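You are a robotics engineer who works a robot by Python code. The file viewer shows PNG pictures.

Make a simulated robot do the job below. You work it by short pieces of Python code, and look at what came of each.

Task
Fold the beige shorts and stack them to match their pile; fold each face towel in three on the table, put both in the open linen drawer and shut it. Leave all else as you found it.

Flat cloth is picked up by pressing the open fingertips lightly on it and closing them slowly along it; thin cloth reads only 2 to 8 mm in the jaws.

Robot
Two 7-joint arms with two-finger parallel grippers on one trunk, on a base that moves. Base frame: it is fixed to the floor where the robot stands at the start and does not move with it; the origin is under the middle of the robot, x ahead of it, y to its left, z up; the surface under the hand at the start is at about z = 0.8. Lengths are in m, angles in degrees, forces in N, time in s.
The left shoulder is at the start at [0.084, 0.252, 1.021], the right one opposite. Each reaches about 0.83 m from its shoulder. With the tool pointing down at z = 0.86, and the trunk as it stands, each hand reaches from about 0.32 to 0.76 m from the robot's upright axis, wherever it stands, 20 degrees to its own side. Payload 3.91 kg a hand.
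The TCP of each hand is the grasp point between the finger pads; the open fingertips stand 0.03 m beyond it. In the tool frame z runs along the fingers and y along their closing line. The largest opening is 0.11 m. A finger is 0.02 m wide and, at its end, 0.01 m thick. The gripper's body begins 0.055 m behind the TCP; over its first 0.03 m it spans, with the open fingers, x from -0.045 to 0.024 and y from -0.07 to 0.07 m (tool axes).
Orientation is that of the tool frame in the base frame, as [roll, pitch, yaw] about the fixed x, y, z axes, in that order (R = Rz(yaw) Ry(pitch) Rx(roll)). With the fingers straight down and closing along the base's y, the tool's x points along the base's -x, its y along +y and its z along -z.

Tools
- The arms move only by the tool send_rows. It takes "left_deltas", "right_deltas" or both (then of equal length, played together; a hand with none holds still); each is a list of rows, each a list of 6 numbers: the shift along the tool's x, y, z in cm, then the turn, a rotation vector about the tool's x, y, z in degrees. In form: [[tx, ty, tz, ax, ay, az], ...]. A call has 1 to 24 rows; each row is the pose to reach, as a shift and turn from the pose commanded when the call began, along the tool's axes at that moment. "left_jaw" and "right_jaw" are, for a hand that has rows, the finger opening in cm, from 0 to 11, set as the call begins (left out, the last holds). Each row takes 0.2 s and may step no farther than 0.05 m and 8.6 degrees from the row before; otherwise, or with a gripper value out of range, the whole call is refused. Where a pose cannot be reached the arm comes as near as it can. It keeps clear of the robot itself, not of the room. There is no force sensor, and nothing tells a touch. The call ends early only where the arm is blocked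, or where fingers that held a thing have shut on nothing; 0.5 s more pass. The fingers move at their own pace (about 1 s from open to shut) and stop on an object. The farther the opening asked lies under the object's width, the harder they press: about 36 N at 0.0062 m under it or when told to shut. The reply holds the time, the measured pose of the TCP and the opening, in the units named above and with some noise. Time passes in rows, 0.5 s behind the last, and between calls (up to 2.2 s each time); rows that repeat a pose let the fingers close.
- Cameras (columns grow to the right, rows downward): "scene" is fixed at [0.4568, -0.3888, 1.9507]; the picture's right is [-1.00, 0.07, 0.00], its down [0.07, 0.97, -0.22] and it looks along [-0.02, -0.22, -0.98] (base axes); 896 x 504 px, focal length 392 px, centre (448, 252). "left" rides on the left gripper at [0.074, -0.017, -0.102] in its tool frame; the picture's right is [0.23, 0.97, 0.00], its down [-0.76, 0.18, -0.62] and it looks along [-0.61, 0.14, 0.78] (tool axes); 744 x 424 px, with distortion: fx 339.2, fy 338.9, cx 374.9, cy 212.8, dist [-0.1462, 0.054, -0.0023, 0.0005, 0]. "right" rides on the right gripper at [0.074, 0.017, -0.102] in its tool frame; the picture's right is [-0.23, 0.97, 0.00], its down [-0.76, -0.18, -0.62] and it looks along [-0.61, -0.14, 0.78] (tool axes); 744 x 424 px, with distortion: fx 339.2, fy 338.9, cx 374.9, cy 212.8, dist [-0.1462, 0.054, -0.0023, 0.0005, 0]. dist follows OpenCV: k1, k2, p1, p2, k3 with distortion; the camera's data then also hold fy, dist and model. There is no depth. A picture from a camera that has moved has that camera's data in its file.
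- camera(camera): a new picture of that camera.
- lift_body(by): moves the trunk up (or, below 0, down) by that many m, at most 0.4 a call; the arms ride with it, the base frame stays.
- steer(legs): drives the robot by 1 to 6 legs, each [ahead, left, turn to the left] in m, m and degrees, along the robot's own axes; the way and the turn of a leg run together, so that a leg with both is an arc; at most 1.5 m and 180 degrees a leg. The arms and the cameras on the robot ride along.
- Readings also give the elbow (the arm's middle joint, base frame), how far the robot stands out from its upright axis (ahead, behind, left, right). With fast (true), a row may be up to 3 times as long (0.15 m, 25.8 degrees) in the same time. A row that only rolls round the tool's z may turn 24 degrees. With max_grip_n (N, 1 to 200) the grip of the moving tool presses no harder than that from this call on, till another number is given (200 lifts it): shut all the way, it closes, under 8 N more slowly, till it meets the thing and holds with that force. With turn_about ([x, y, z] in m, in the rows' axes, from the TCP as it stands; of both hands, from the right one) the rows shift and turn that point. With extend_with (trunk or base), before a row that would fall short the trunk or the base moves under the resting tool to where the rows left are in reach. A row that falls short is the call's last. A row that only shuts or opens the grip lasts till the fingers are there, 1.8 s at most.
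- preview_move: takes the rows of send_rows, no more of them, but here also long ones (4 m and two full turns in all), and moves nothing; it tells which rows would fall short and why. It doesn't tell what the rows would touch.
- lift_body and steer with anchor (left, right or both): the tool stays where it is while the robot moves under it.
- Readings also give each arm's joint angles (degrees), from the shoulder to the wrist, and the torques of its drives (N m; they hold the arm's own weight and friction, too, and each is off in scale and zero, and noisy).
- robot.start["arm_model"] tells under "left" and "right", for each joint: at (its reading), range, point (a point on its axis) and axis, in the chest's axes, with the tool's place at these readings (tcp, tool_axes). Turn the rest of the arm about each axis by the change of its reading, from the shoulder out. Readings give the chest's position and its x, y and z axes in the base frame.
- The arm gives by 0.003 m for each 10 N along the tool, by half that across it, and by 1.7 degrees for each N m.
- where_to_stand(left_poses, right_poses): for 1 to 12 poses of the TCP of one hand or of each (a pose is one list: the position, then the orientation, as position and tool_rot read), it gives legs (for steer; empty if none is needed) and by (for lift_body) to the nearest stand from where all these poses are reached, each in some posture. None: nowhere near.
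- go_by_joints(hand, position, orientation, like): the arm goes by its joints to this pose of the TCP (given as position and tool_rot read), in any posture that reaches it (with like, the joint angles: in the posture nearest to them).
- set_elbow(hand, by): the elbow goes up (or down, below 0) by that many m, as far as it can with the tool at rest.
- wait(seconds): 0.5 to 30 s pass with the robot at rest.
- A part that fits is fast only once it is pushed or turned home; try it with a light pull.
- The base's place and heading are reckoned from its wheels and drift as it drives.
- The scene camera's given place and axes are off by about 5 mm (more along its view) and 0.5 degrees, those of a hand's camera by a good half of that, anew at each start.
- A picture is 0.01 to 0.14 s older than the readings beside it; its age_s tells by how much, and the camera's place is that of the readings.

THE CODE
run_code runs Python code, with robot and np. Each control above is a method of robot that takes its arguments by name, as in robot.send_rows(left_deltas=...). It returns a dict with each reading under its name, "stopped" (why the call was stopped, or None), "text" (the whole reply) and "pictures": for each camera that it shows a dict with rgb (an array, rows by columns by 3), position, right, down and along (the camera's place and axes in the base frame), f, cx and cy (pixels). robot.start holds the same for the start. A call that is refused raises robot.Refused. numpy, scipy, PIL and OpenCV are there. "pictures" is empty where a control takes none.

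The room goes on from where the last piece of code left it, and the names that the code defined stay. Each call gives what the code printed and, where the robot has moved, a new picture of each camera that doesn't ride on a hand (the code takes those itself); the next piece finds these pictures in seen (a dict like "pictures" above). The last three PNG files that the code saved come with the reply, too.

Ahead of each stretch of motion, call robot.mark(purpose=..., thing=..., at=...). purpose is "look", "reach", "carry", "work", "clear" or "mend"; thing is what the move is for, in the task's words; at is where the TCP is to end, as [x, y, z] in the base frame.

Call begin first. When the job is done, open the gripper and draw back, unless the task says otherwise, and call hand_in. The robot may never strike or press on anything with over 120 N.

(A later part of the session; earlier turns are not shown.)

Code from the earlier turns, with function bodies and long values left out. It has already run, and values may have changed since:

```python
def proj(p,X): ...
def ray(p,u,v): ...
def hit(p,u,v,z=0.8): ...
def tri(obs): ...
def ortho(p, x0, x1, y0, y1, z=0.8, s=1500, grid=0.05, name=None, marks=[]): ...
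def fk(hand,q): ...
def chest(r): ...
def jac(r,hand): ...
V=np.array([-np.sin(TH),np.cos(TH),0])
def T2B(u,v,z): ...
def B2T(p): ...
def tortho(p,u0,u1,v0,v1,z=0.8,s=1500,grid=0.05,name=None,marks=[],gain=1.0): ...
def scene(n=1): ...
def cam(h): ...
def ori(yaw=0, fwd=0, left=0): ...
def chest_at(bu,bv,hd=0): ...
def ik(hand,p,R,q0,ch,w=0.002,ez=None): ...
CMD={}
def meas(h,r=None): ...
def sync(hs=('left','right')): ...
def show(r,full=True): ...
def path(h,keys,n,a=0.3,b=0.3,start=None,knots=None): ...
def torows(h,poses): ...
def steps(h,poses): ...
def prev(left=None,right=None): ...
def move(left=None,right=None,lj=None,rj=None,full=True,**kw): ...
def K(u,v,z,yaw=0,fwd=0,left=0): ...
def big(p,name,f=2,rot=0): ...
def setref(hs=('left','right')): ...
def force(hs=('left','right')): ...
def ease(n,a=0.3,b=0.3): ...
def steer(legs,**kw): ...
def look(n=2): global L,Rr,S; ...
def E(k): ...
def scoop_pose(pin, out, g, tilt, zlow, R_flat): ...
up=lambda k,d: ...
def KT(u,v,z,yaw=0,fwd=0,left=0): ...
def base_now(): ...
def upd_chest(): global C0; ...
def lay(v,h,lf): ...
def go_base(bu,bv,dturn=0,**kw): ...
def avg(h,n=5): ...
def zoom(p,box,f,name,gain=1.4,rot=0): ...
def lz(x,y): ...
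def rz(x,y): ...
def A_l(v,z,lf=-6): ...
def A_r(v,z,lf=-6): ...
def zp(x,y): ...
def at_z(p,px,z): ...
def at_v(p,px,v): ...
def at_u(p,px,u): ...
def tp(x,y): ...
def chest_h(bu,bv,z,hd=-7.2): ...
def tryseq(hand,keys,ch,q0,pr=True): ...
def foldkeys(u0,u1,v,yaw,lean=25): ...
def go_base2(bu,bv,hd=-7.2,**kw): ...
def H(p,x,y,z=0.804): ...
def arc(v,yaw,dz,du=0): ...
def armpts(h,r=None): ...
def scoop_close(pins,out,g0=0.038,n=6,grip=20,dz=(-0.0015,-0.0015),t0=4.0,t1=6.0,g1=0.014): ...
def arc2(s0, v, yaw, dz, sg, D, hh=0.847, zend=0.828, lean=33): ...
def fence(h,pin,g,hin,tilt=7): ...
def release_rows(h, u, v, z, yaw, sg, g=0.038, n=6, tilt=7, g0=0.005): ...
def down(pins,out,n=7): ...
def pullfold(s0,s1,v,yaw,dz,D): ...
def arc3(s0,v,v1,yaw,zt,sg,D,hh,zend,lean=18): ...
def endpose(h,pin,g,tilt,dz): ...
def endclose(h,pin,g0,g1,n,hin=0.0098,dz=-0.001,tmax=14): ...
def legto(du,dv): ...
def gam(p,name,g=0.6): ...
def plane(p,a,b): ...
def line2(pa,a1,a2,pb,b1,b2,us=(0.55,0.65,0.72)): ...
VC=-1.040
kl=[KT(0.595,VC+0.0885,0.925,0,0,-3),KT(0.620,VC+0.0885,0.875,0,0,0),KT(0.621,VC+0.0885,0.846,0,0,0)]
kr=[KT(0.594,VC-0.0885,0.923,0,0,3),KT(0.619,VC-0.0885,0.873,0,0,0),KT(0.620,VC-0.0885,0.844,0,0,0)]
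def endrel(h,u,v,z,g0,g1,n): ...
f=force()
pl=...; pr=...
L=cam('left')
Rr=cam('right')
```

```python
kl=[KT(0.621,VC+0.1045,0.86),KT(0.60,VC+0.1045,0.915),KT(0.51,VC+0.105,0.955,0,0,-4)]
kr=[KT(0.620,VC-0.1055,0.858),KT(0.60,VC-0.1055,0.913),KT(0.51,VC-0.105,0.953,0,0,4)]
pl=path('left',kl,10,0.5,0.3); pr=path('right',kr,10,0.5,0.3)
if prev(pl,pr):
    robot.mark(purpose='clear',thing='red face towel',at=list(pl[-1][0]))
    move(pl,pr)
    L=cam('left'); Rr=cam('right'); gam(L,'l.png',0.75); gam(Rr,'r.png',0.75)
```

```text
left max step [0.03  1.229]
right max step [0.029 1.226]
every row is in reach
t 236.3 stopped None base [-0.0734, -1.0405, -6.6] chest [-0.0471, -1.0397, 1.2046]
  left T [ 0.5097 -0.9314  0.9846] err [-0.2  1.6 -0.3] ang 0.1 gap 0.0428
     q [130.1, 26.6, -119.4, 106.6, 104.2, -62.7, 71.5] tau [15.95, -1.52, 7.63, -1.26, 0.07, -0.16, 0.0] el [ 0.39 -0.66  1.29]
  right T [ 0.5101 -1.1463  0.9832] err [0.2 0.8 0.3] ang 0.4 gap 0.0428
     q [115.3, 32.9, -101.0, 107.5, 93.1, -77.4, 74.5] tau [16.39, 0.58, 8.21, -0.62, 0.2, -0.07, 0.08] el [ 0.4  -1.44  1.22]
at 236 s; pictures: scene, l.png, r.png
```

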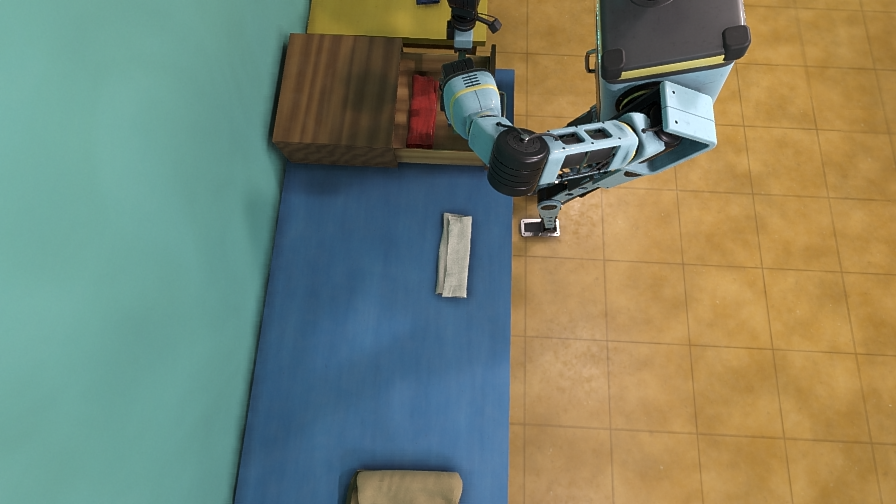

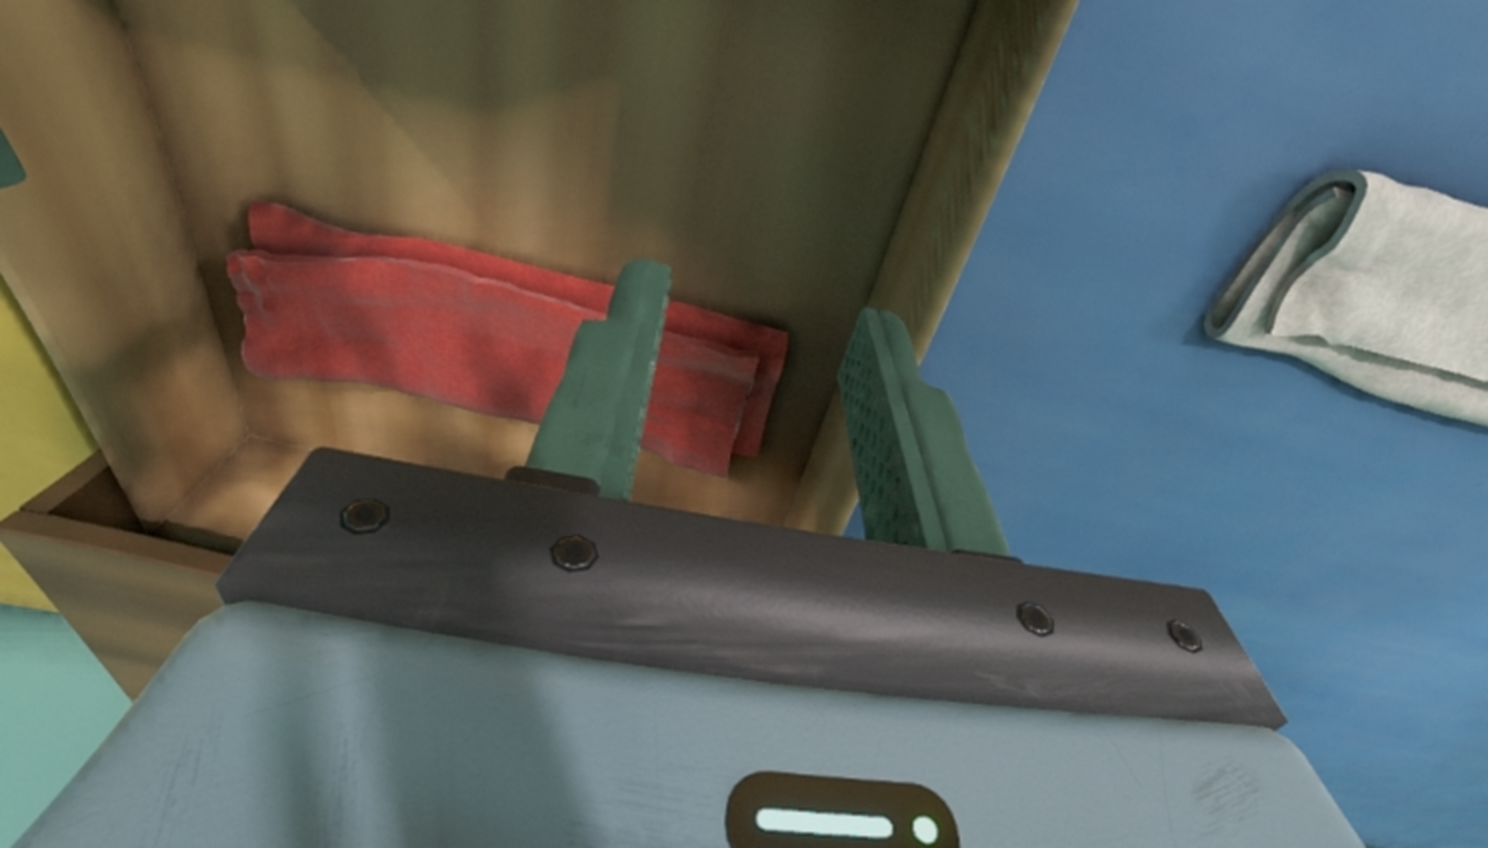

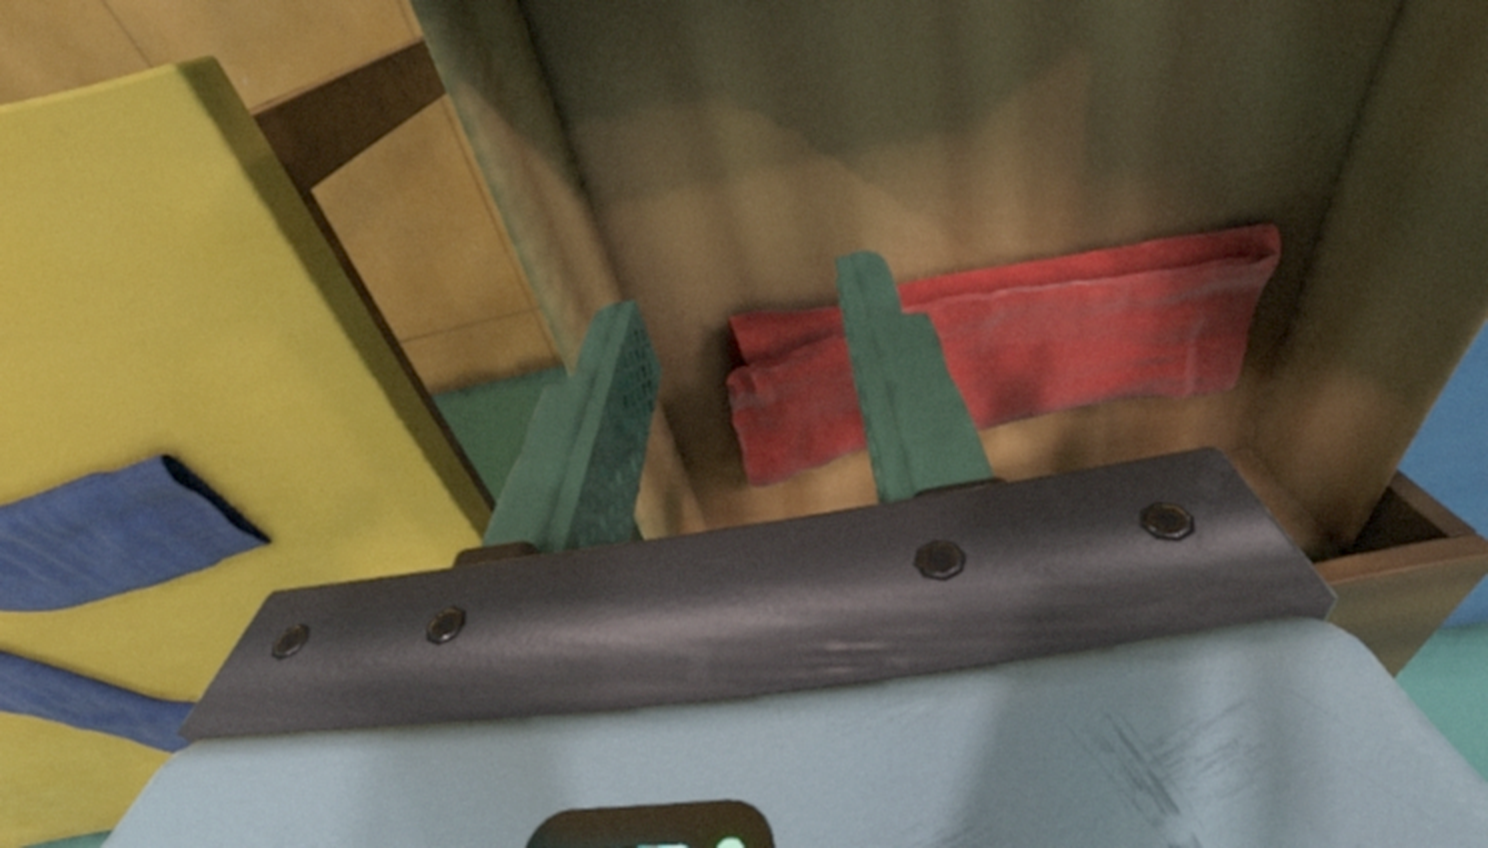

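```python
L=avg('left'); Rr=avg('right'); S=scene(4)
tortho(L,0.53,0.72,-1.22,-0.86,z=0.833,s=3500,grid=0.05,name='l.png',gain=1.4)
tortho(Rr,0.53,0.72,-1.22,-0.86,z=0.833,s=3500,grid=0.05,name='r.png',gain=1.4)
tortho(S,0.38,0.75,-1.25,-0.42,z=0.82,s=1700,grid=0.05,name='s.png',gain=1.2)
```

```text
at 236 s; pictures: l.png, r.png, s.png
```

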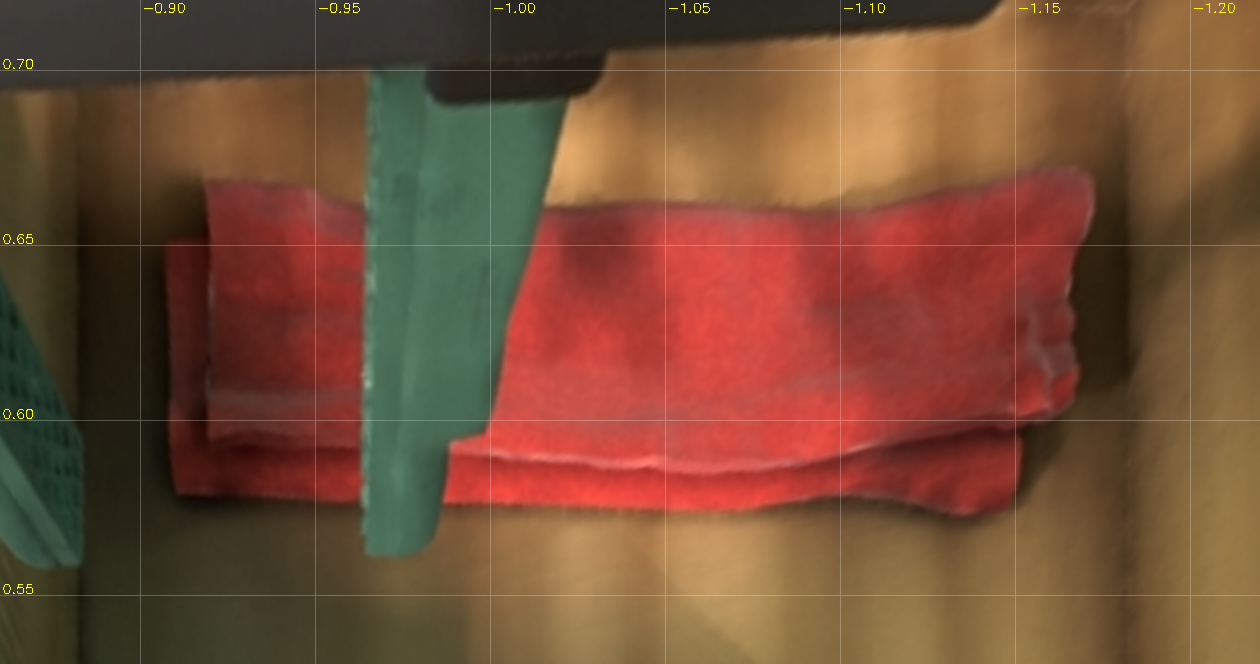

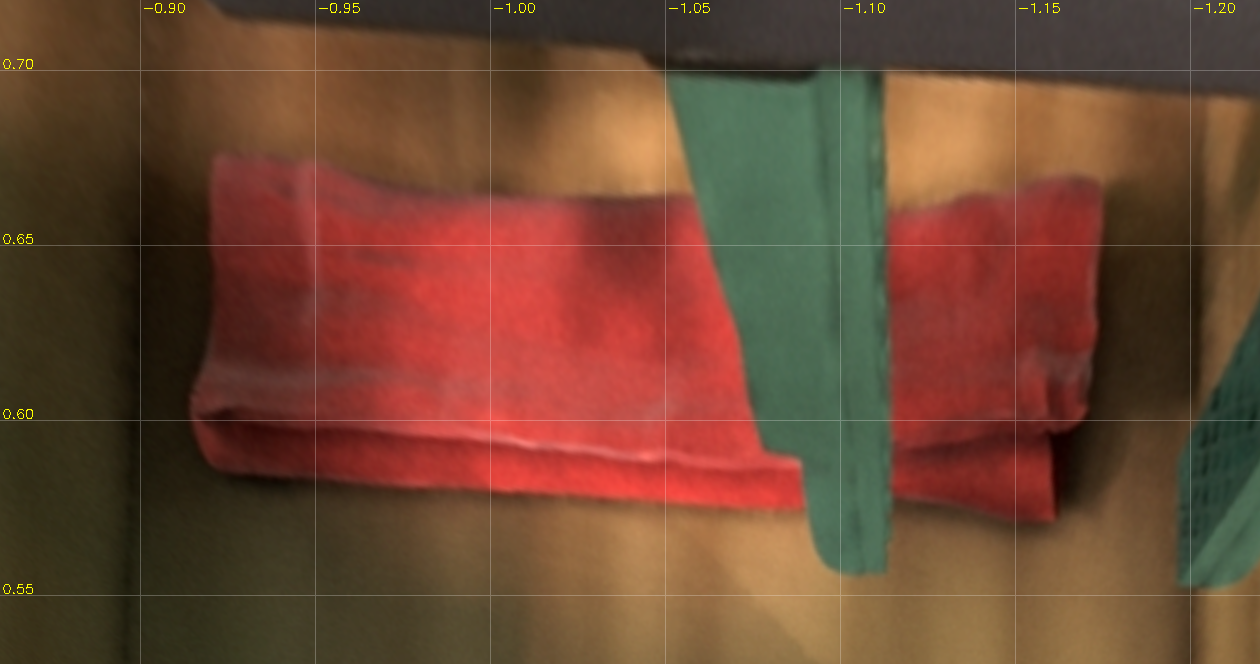

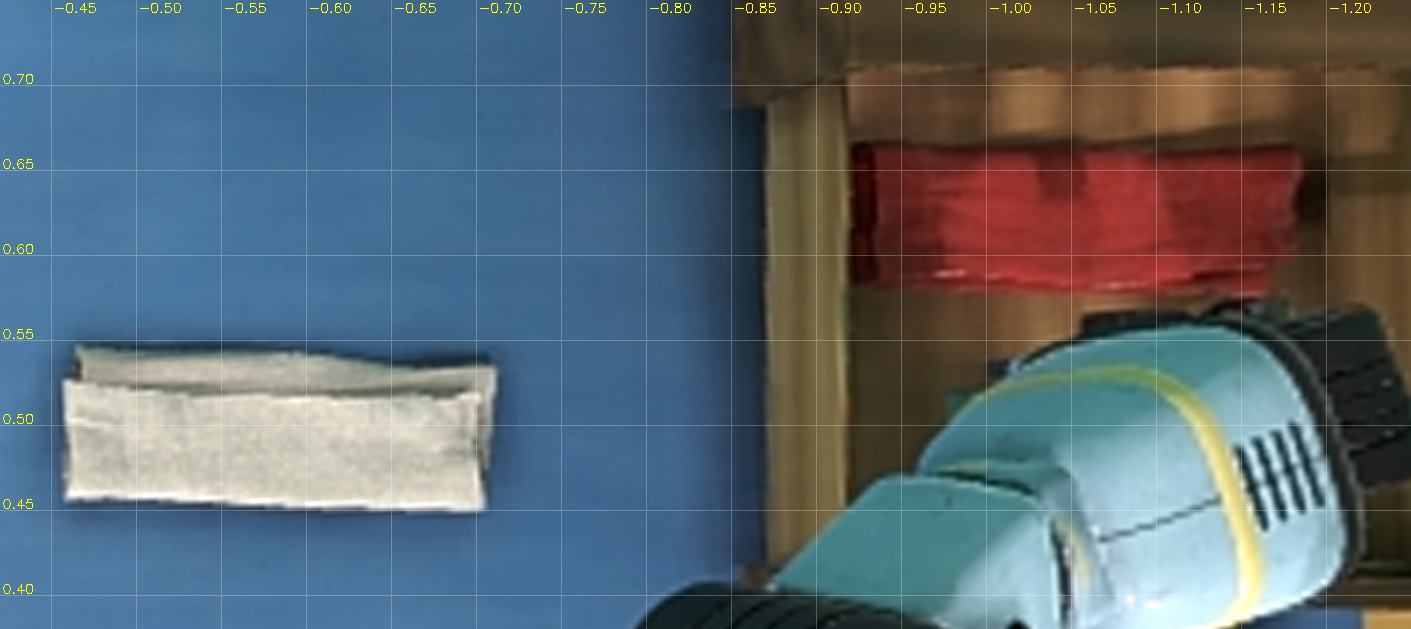

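```python
(u0,v0),hd=base_now()
robot.mark(purpose='reach',thing='white face towel',at=list(KT(0.51,-0.48,0.955)[0]))
go_base(u0+0.004,-0.583)
print(base_now())
L=avg('left'); Rr=avg('right'); S=scene(4)
tortho(L,0.42,0.58,-0.76,-0.41,z=0.808,s=3800,grid=0.02,name='l.png',gain=1.0)
tortho(Rr,0.42,0.58,-0.76,-0.41,z=0.808,s=3800,grid=0.02,name='r.png',gain=1.0)
```

```text
leg [0.009 0.458 0.   ]
t 240.9 stopped None base [-0.0088, -0.5685, -6.4] chest [0.0148, -0.5761, 1.2046]
  left T [ 0.5126 -0.4622  0.9853] err [0. 0. 0.] ang 0.0 gap 0.0428
     q [130.1, 26.6, -119.3, 106.5, 104.3, -62.8, 71.5] tau [16.74, -1.21, 7.2, -1.28, 0.03, -0.16, 0.02] el [ 0.4  -0.19  1.29]
  right T [ 0.5139 -0.6767  0.983 ] err [0. 0. 0.] ang 0.0 gap 0.0428
     q [115.3, 32.8, -101.1, 107.4, 93.2, -77.5, 74.4] tau [16.5, 1.05, 8.27, -0.13, 0.12, 0.11, 0.09] el [ 0.41 -0.97  1.22]
(array([ 0.0625, -0.5651]), -6.4)
at 241 s; pictures: scene, l.png, r.png
```

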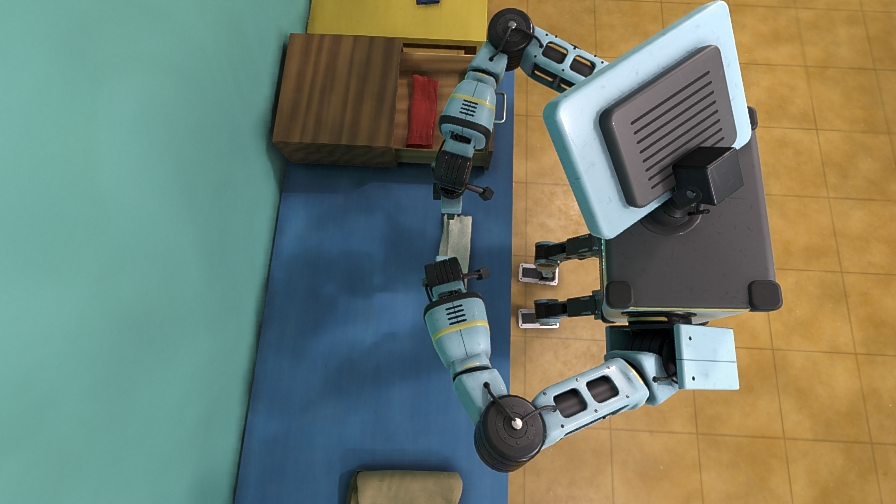

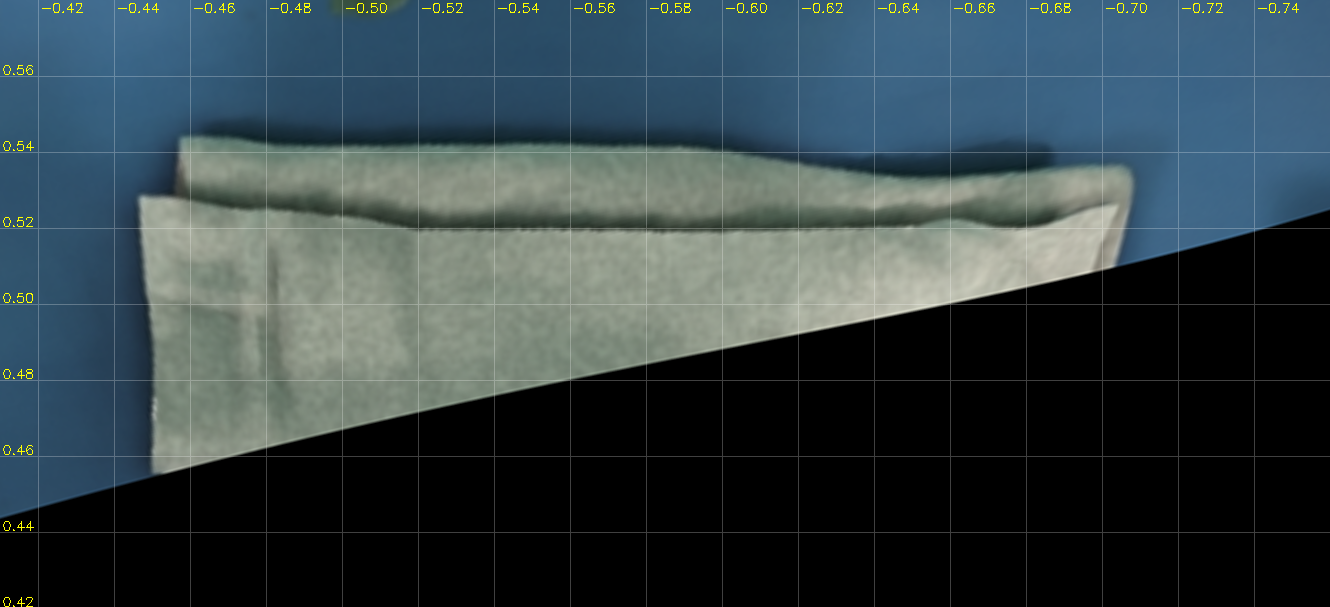

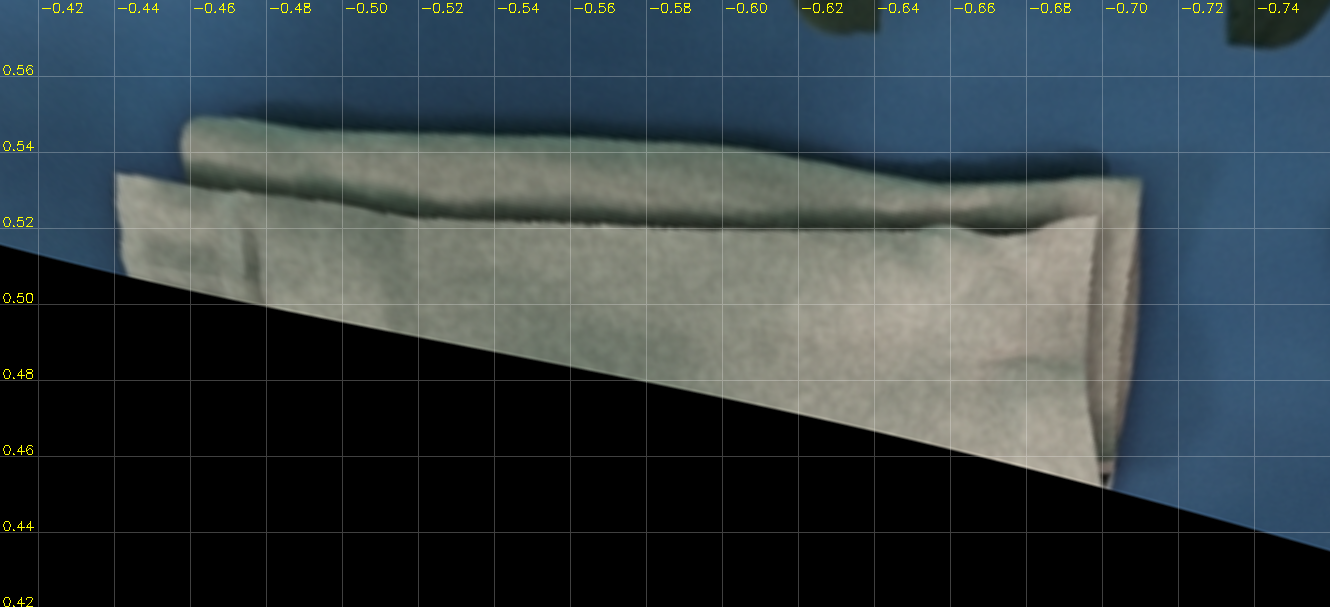

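```python
pinL=(0.497,-0.503); pinR=(0.491,-0.6575)
pl=path('left',[endpose('left',pinL,0.056,8,0.07),endpose('left',pinL,0.056,10,0.02)],9,0.3,0.4)
pr=path('right',[endpose('right',pinR,0.056,8,0.07),endpose('right',pinR,0.056,10,0.02)],9,0.3,0.4)
if prev(pl,pr):
    robot.mark(purpose='reach',thing='white face towel',at=list(pl[-1][0]))
    move(pl,pr,lj=5.6,rj=5.6,max_grip_n=200); setref()
    look(1)
    for h,p in (('left',L),('right',Rr)):
        print(h,armpts(h).round(2))
```

```text
left max step [0.022 1.123]
right max step [0.022 1.166]
every row is in reach
t 242.9 stopped None base [-0.0088, -0.5683, -6.4] chest [0.0145, -0.5752, 1.2046]
  left T [ 0.497  -0.4693  0.8569] err [ 0.2  0.9 -0.7] ang 0.2 gap 0.0558
     q [115.8, 25.3, -125.3, 104.4, 89.9, -47.5, 75.9] tau [16.45, -1.67, 7.13, 0.75, -0.08, 0.12, 0.07] el [ 0.41 -0.19  1.21]
  right T [ 0.4908 -0.6897  0.8552] err [-0.1  0.6 -0.2] ang 0.4 gap 0.0561
     q [101.7, 36.7, -107.5, 108.1, 79.3, -61.7, 74.3] tau [15.82, 0.92, 7.66, 1.65, 0.04, 0.16, 0.16] el [ 0.39 -0.99  1.15]
left [[ 0.1  -0.39  1.2 ]
 [ 0.1  -0.32  1.2 ]
 [ 0.19 -0.27  1.21]
 [ 0.41 -0.19  1.21]
 [ 0.46 -0.27  1.16]
 [ 0.5  -0.44  1.04]
 [ 0.5  -0.45  0.99]]
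right [[ 0.11 -0.75  1.2 ]
 [ 0.11 -0.82  1.2 ]
 [ 0.19 -0.88  1.19]
 [ 0.39 -0.99  1.15]
 [ 0.44 -0.91  1.11]
 [ 0.49 -0.72  1.04]
 [ 0.49 -0.71  0.99]]
at 243 s; pictures: scene, l.png, r.png
```

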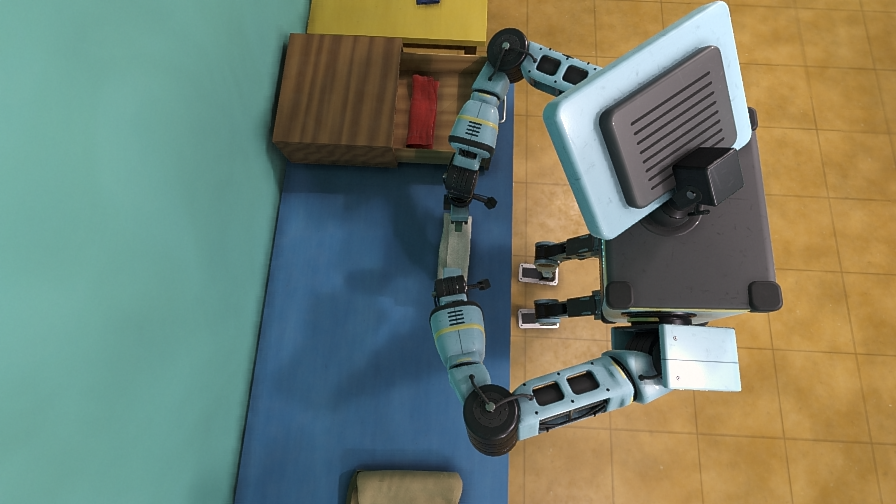

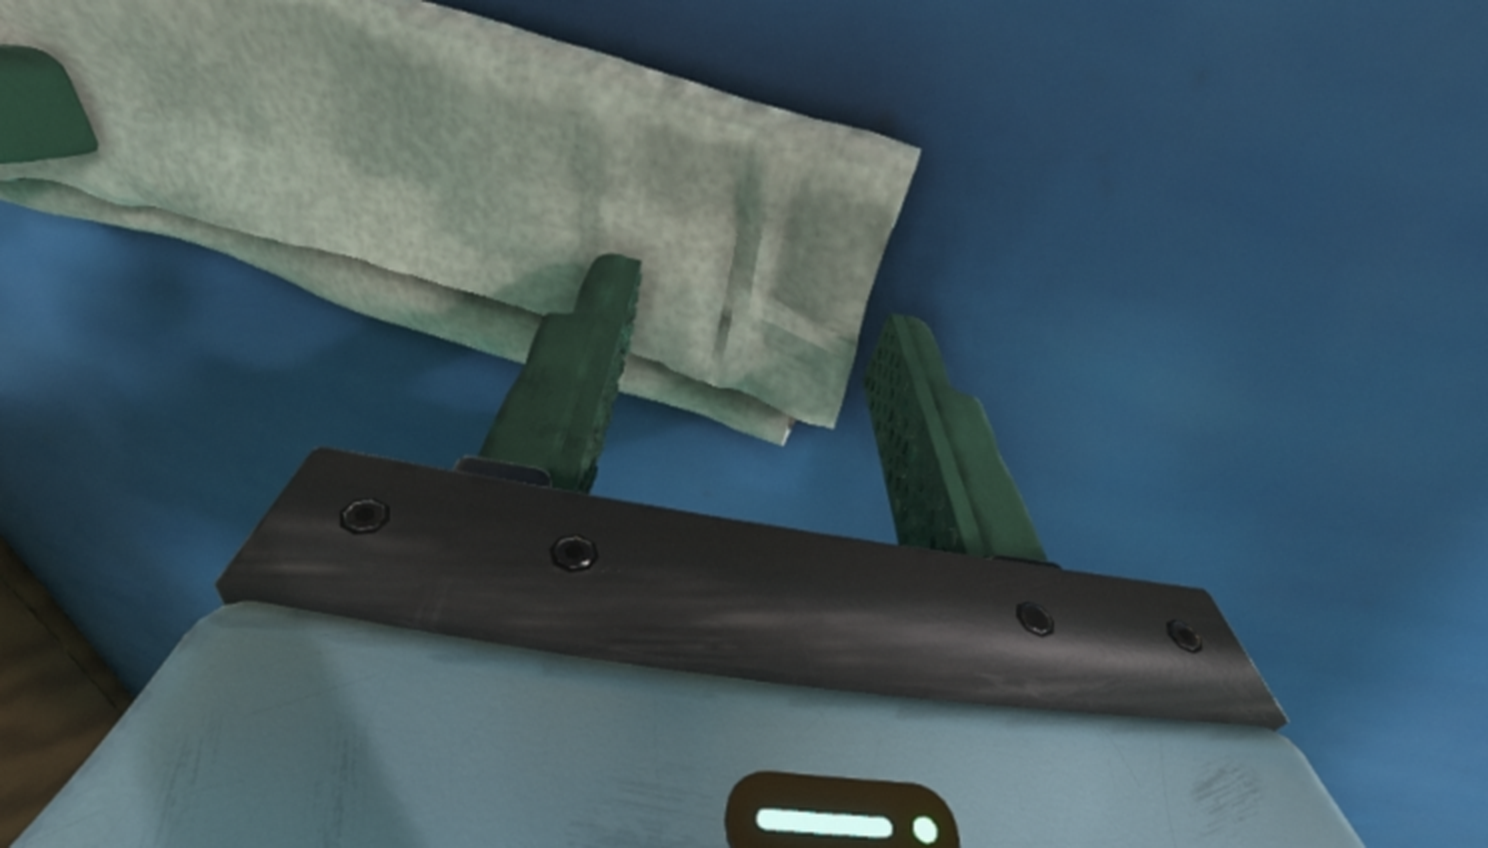

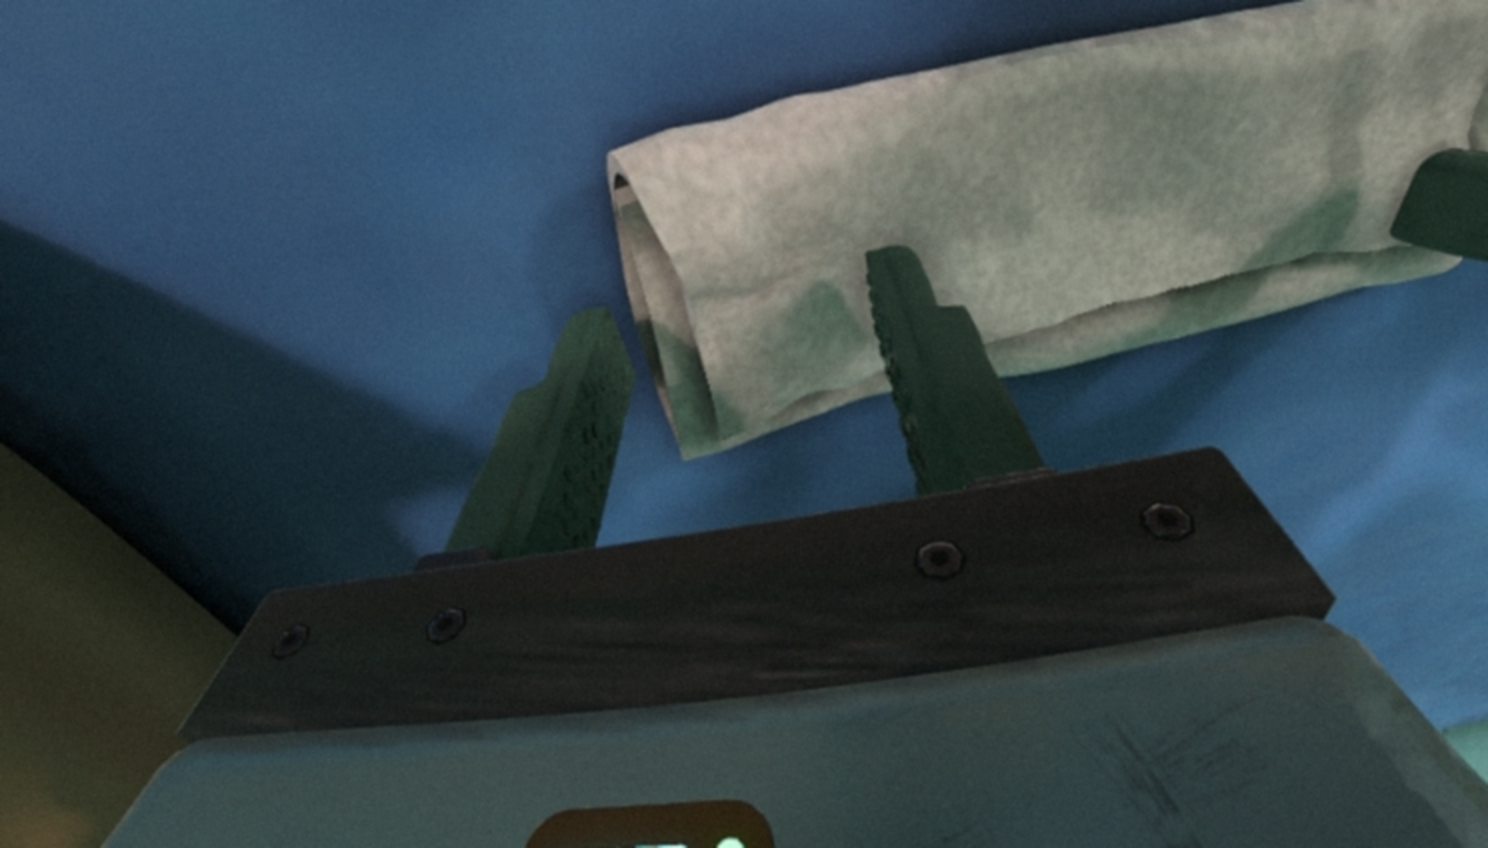

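```python
print('L top',[H(L,x,y,0.815) for x,y in [(920,150),(882,262),(852,372),(835,428)]],'inner',H(L,785,445,0.811))
print('R bottom',[H(Rr,x,y,0.804) for x,y in [(610,200),(630,300),(660,390)]],'top',[H(Rr,x,y,0.814) for x,y in [(612,155),(685,290),(720,440),(685,458)]])
for h,p,sg in (('left',L,1),('right',Rr,-1)):
    P,R=meas(h); tip=P+0.03*R[:,2]
    for s in (1,-1):
        X=tip+s*sg*0.028*R[:,1]*np.sign(R[:,1]@V)
        print(h,'outer' if s==1 else 'inner',B2T(X).round(4),(proj(p,X+0.01*R[:,0])*2).round(),(proj(p,X-0.01*R[:,0])*2).round())
```

```text
L top [array([ 0.4551, -0.4512,  0.815 ]), array([ 0.4807, -0.4505,  0.815 ]), array([ 0.5104, -0.4479,  0.815 ]), array([ 0.5283, -0.4467,  0.815 ])] inner [ 0.5416 -0.4575  0.811 ]
R bottom [array([ 0.4616, -0.7075,  0.804 ]), array([ 0.4867, -0.7113,  0.804 ]), array([ 0.5144, -0.7124,  0.804 ])] top [array([ 0.4499, -0.7029,  0.814 ]), array([ 0.4838, -0.6971,  0.814 ]), array([ 0.5288, -0.7007,  0.814 ]), array([ 0.5314, -0.7113,  0.814 ])]
left outer [ 0.497  -0.4468  0.8226] [888. 306.] [859. 379.]
left inner [ 0.497  -0.502   0.8321] [635. 253.] [623. 333.]
right outer [ 0.4907 -0.7123  0.8209] [618. 311.] [647. 382.]
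right inner [ 0.4908 -0.6571  0.8303] [870. 257.] [881. 336.]
at 243 s; pictures: none, as the robot has not moved
```

```python
pinL=(0.496,-0.5025); pinR=(0.490,-0.6605)
pl=path('left',[endpose('left',pinL,0.056,10,0.0)],4,0.3,0.5)
pr=path('right',[endpose('right',pinR,0.056,10,0.008),endpose('right',pinR,0.056,10,0.0)],4,0.3,0.5)
robot.mark(purpose='reach',thing='white face towel',at=list(pl[-1][0]))
move(pl,pr,full=False); f=force()
if max(abs(f['left'][2]),abs(f['right'][2]))<20:
    pl=endclose('left',pinL,0.056,0.026,7); pr=endclose('right',pinR,0.056,0.026,7)
    robot.mark(purpose='reach',thing='white face towel',at=list(pl[-1][0]))
    move(pl,pr,lj=0,rj=0,max_grip_n=16,full=False); force()
look(1)
```

```text
t 244.2 stopped None base [-0.0088, -0.5683, -6.4] chest [0.0143, -0.5751, 1.2047]
  left T [ 0.4962 -0.4691  0.8381] err [0.3 0.6 0.5] ang 0.2 gap 0.0558
  right T [ 0.4901 -0.6924  0.8362] err [0.3 0.8 0.8] ang 0.4 gap 0.0561
force on tool {'left': array([ 0.8, -1. ,  1.2]), 'right': array([-0. , -0.2,  2.5])}
t 246.0 stopped None base [-0.0088, -0.5683, -6.4] chest [0.0143, -0.5749, 1.2046]
  left T [ 0.4957 -0.4822  0.8373] err [-0.2  0.5  0.3] ang 0.1 gap 0.0238
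  right T [ 0.4897 -0.6793  0.8358] err [-0.2  1.1  1. ] ang 0.2 gap 0.0235
force on tool {'left': array([ 1.1, -2.7,  0.2]), 'right': array([0.1, 0.5, 3.6])}
at 247 s; pictures: scene, l.png, r.png
```

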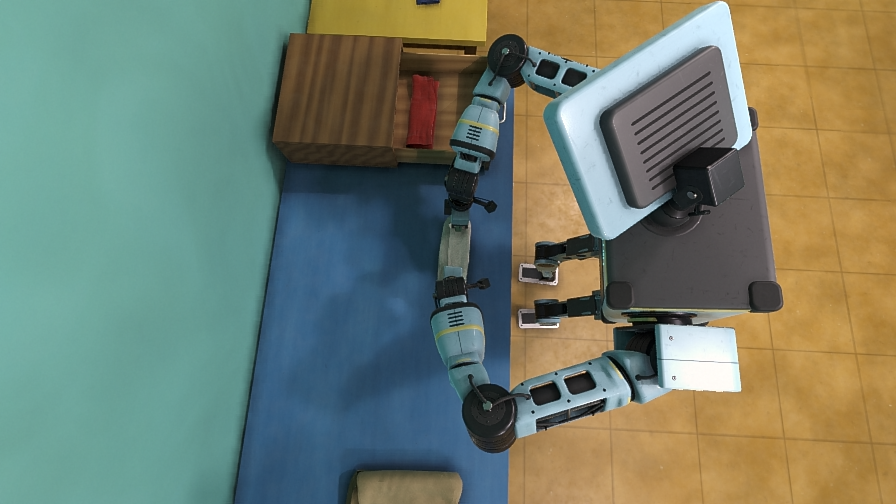

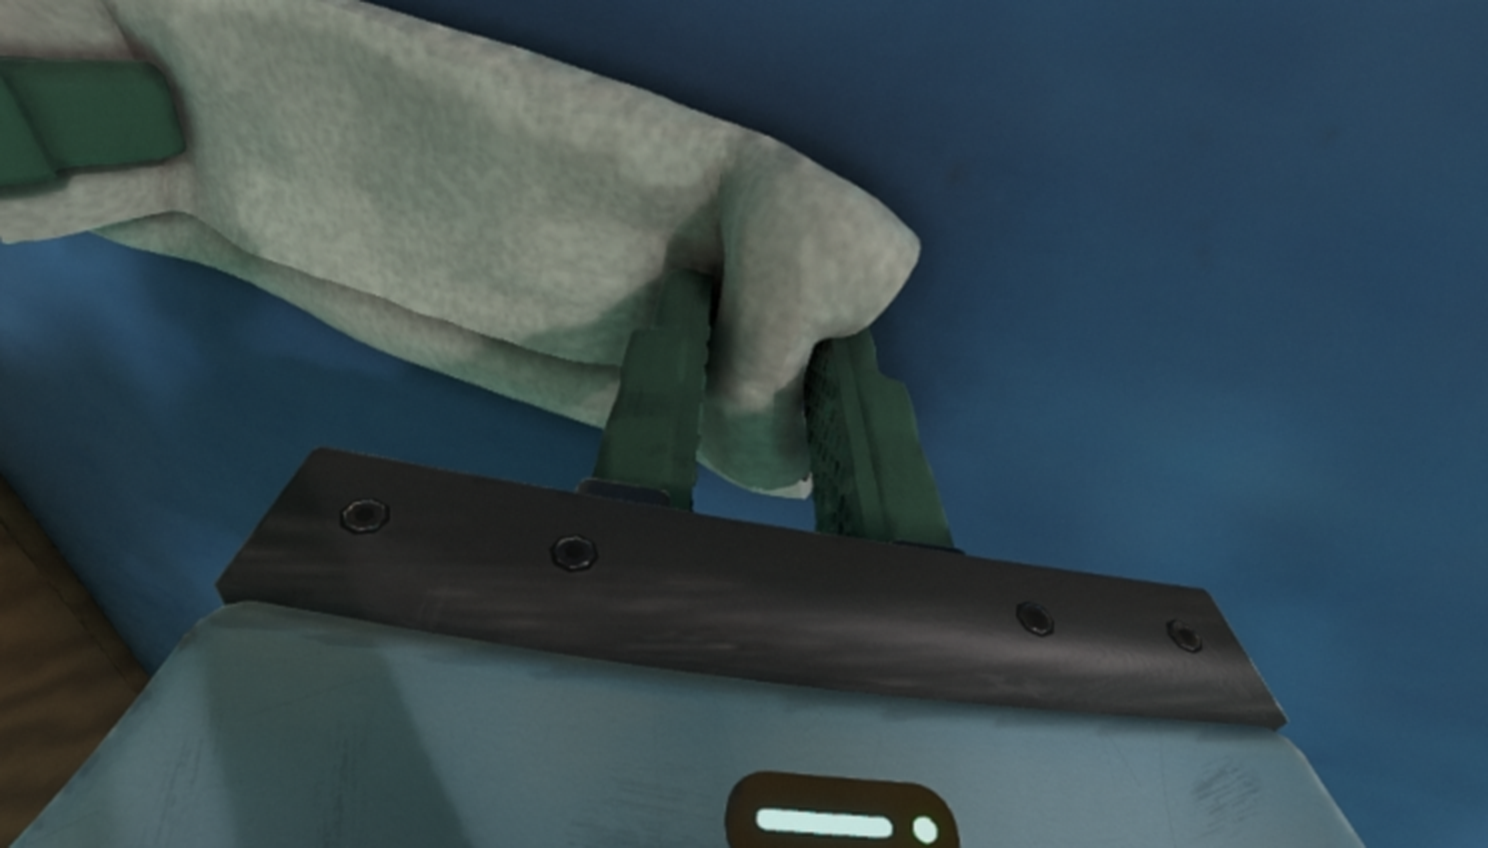

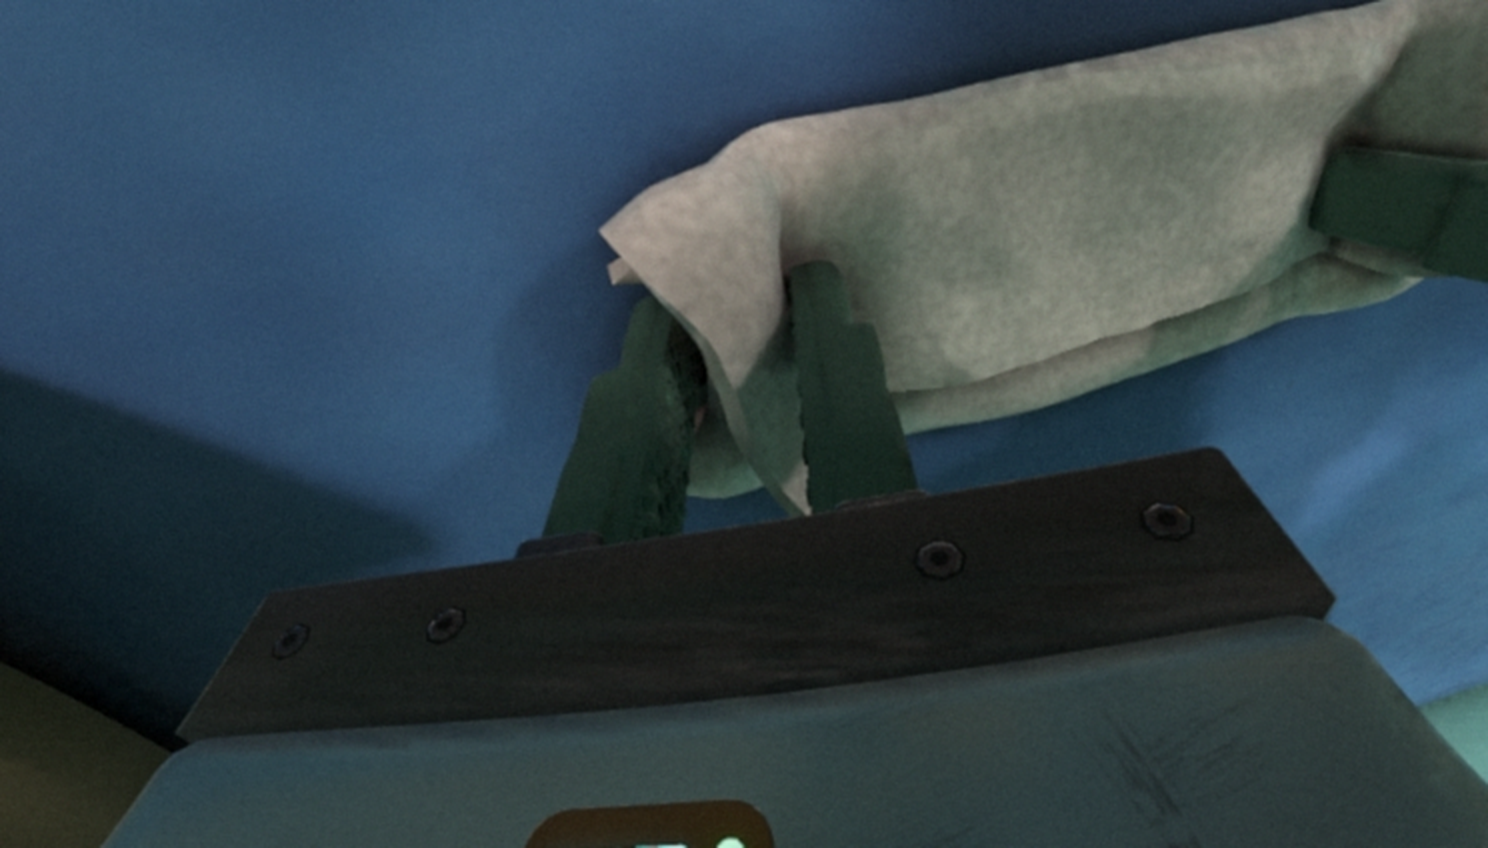

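```python
look(1)
for h in ['left','right']:
    print(h,B2T(CMD[h][0]+0.03*CMD[h][1][:,2]))
```

```text
left [ 0.496  -0.4899  0.8079]
right [ 0.49   -0.6731  0.8057]
at 247 s; pictures: l.png, r.png
```

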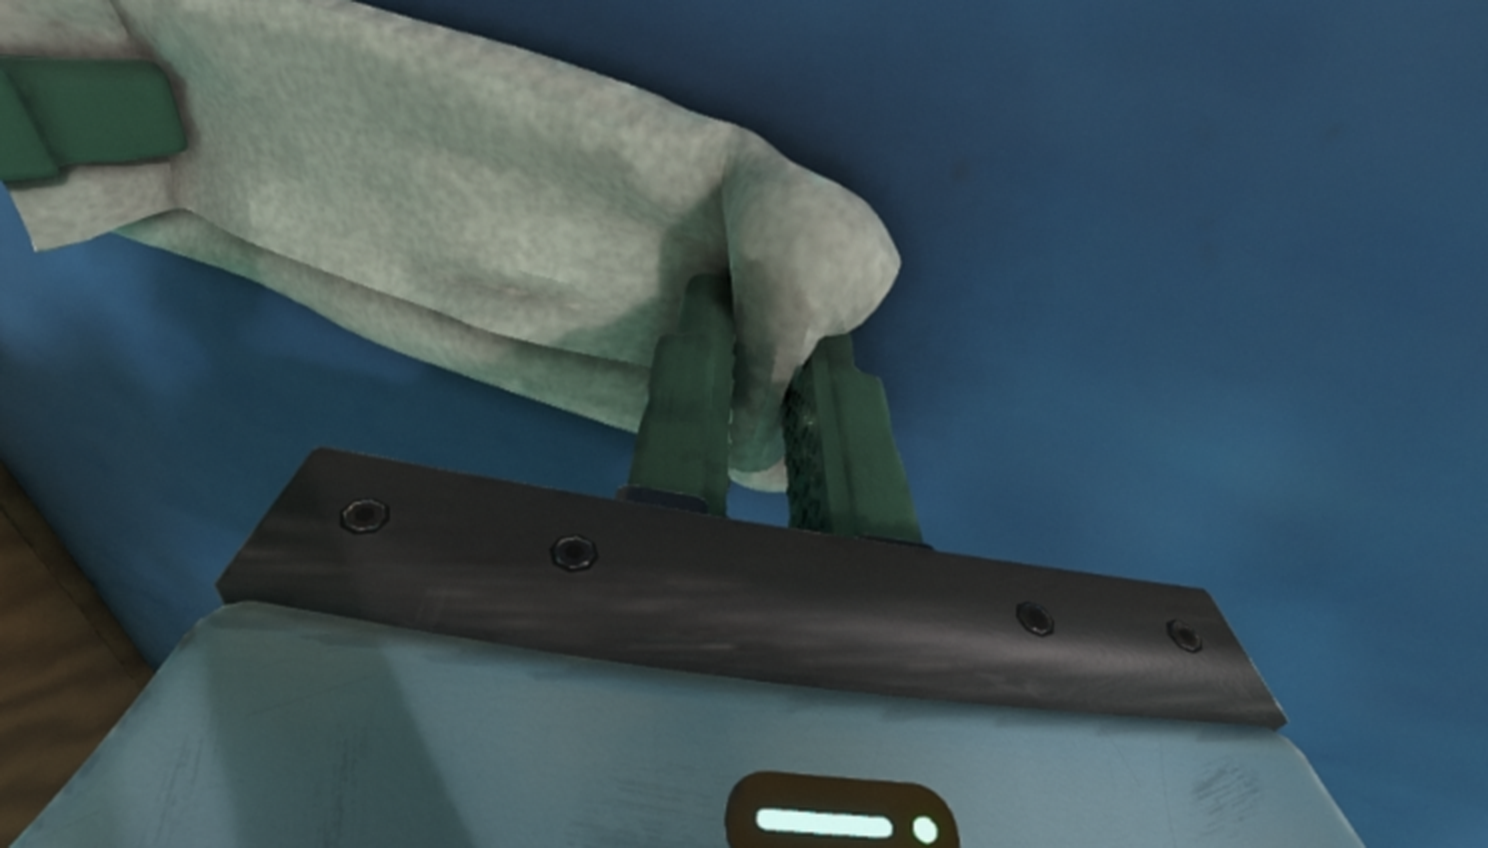

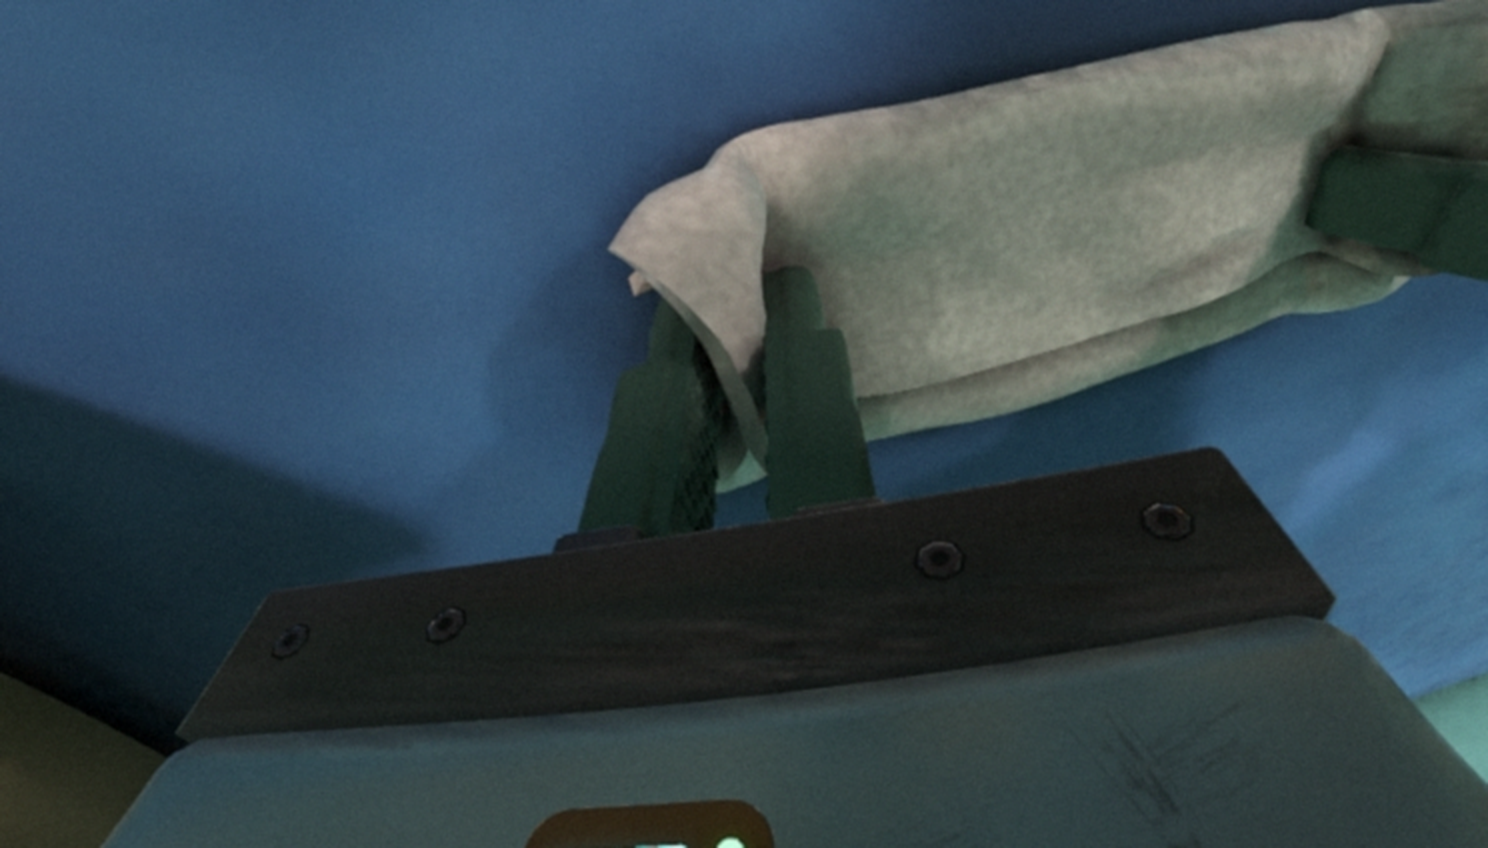

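```python
kl=[KT(0.496,-0.492,0.83,0,0,-12),KT(0.498,-0.493,0.865,0,0,-8)]
kr=[KT(0.490,-0.671,0.828,0,0,12),KT(0.495,-0.670,0.863,0,0,8)]
pl=path('left',kl,6,0.5,0.2); pr=path('right',kr,6,0.5,0.2)
if prev(pl,pr):
    robot.mark(purpose='carry',thing='white face towel',at=list(pl[-1][0]))
    move(pl,pr)
    look(1)
```

```text
left max step [0.015 1.645]
right max step [0.015 1.645]
every row is in reach
t 248.5 stopped None base [-0.0088, -0.5683, -6.4] chest [0.0148, -0.5751, 1.2043]
  left T [ 0.4983 -0.4878  0.8938] err [ 0.4  1.  -0.9] ang 0.2 gap 0.0109
     q [118.6, 23.6, -121.3, 105.3, 92.6, -53.3, 77.8] tau [16.59, -0.89, 7.18, -0.51, 0.05, -0.58, 0.06] el [ 0.42 -0.2   1.23]
  right T [ 0.495  -0.6727  0.8926] err [ 0.2  1.5 -0.1] ang 0.4 gap 0.0095
     q [105.3, 34.4, -105.1, 109.1, 82.2, -66.5, 76.5] tau [16.28, 2.28, 7.14, 0.43, -0.01, -0.48, 0.1] el [ 0.4  -0.98  1.17]
at 249 s; pictures: scene, l.png, r.png
```

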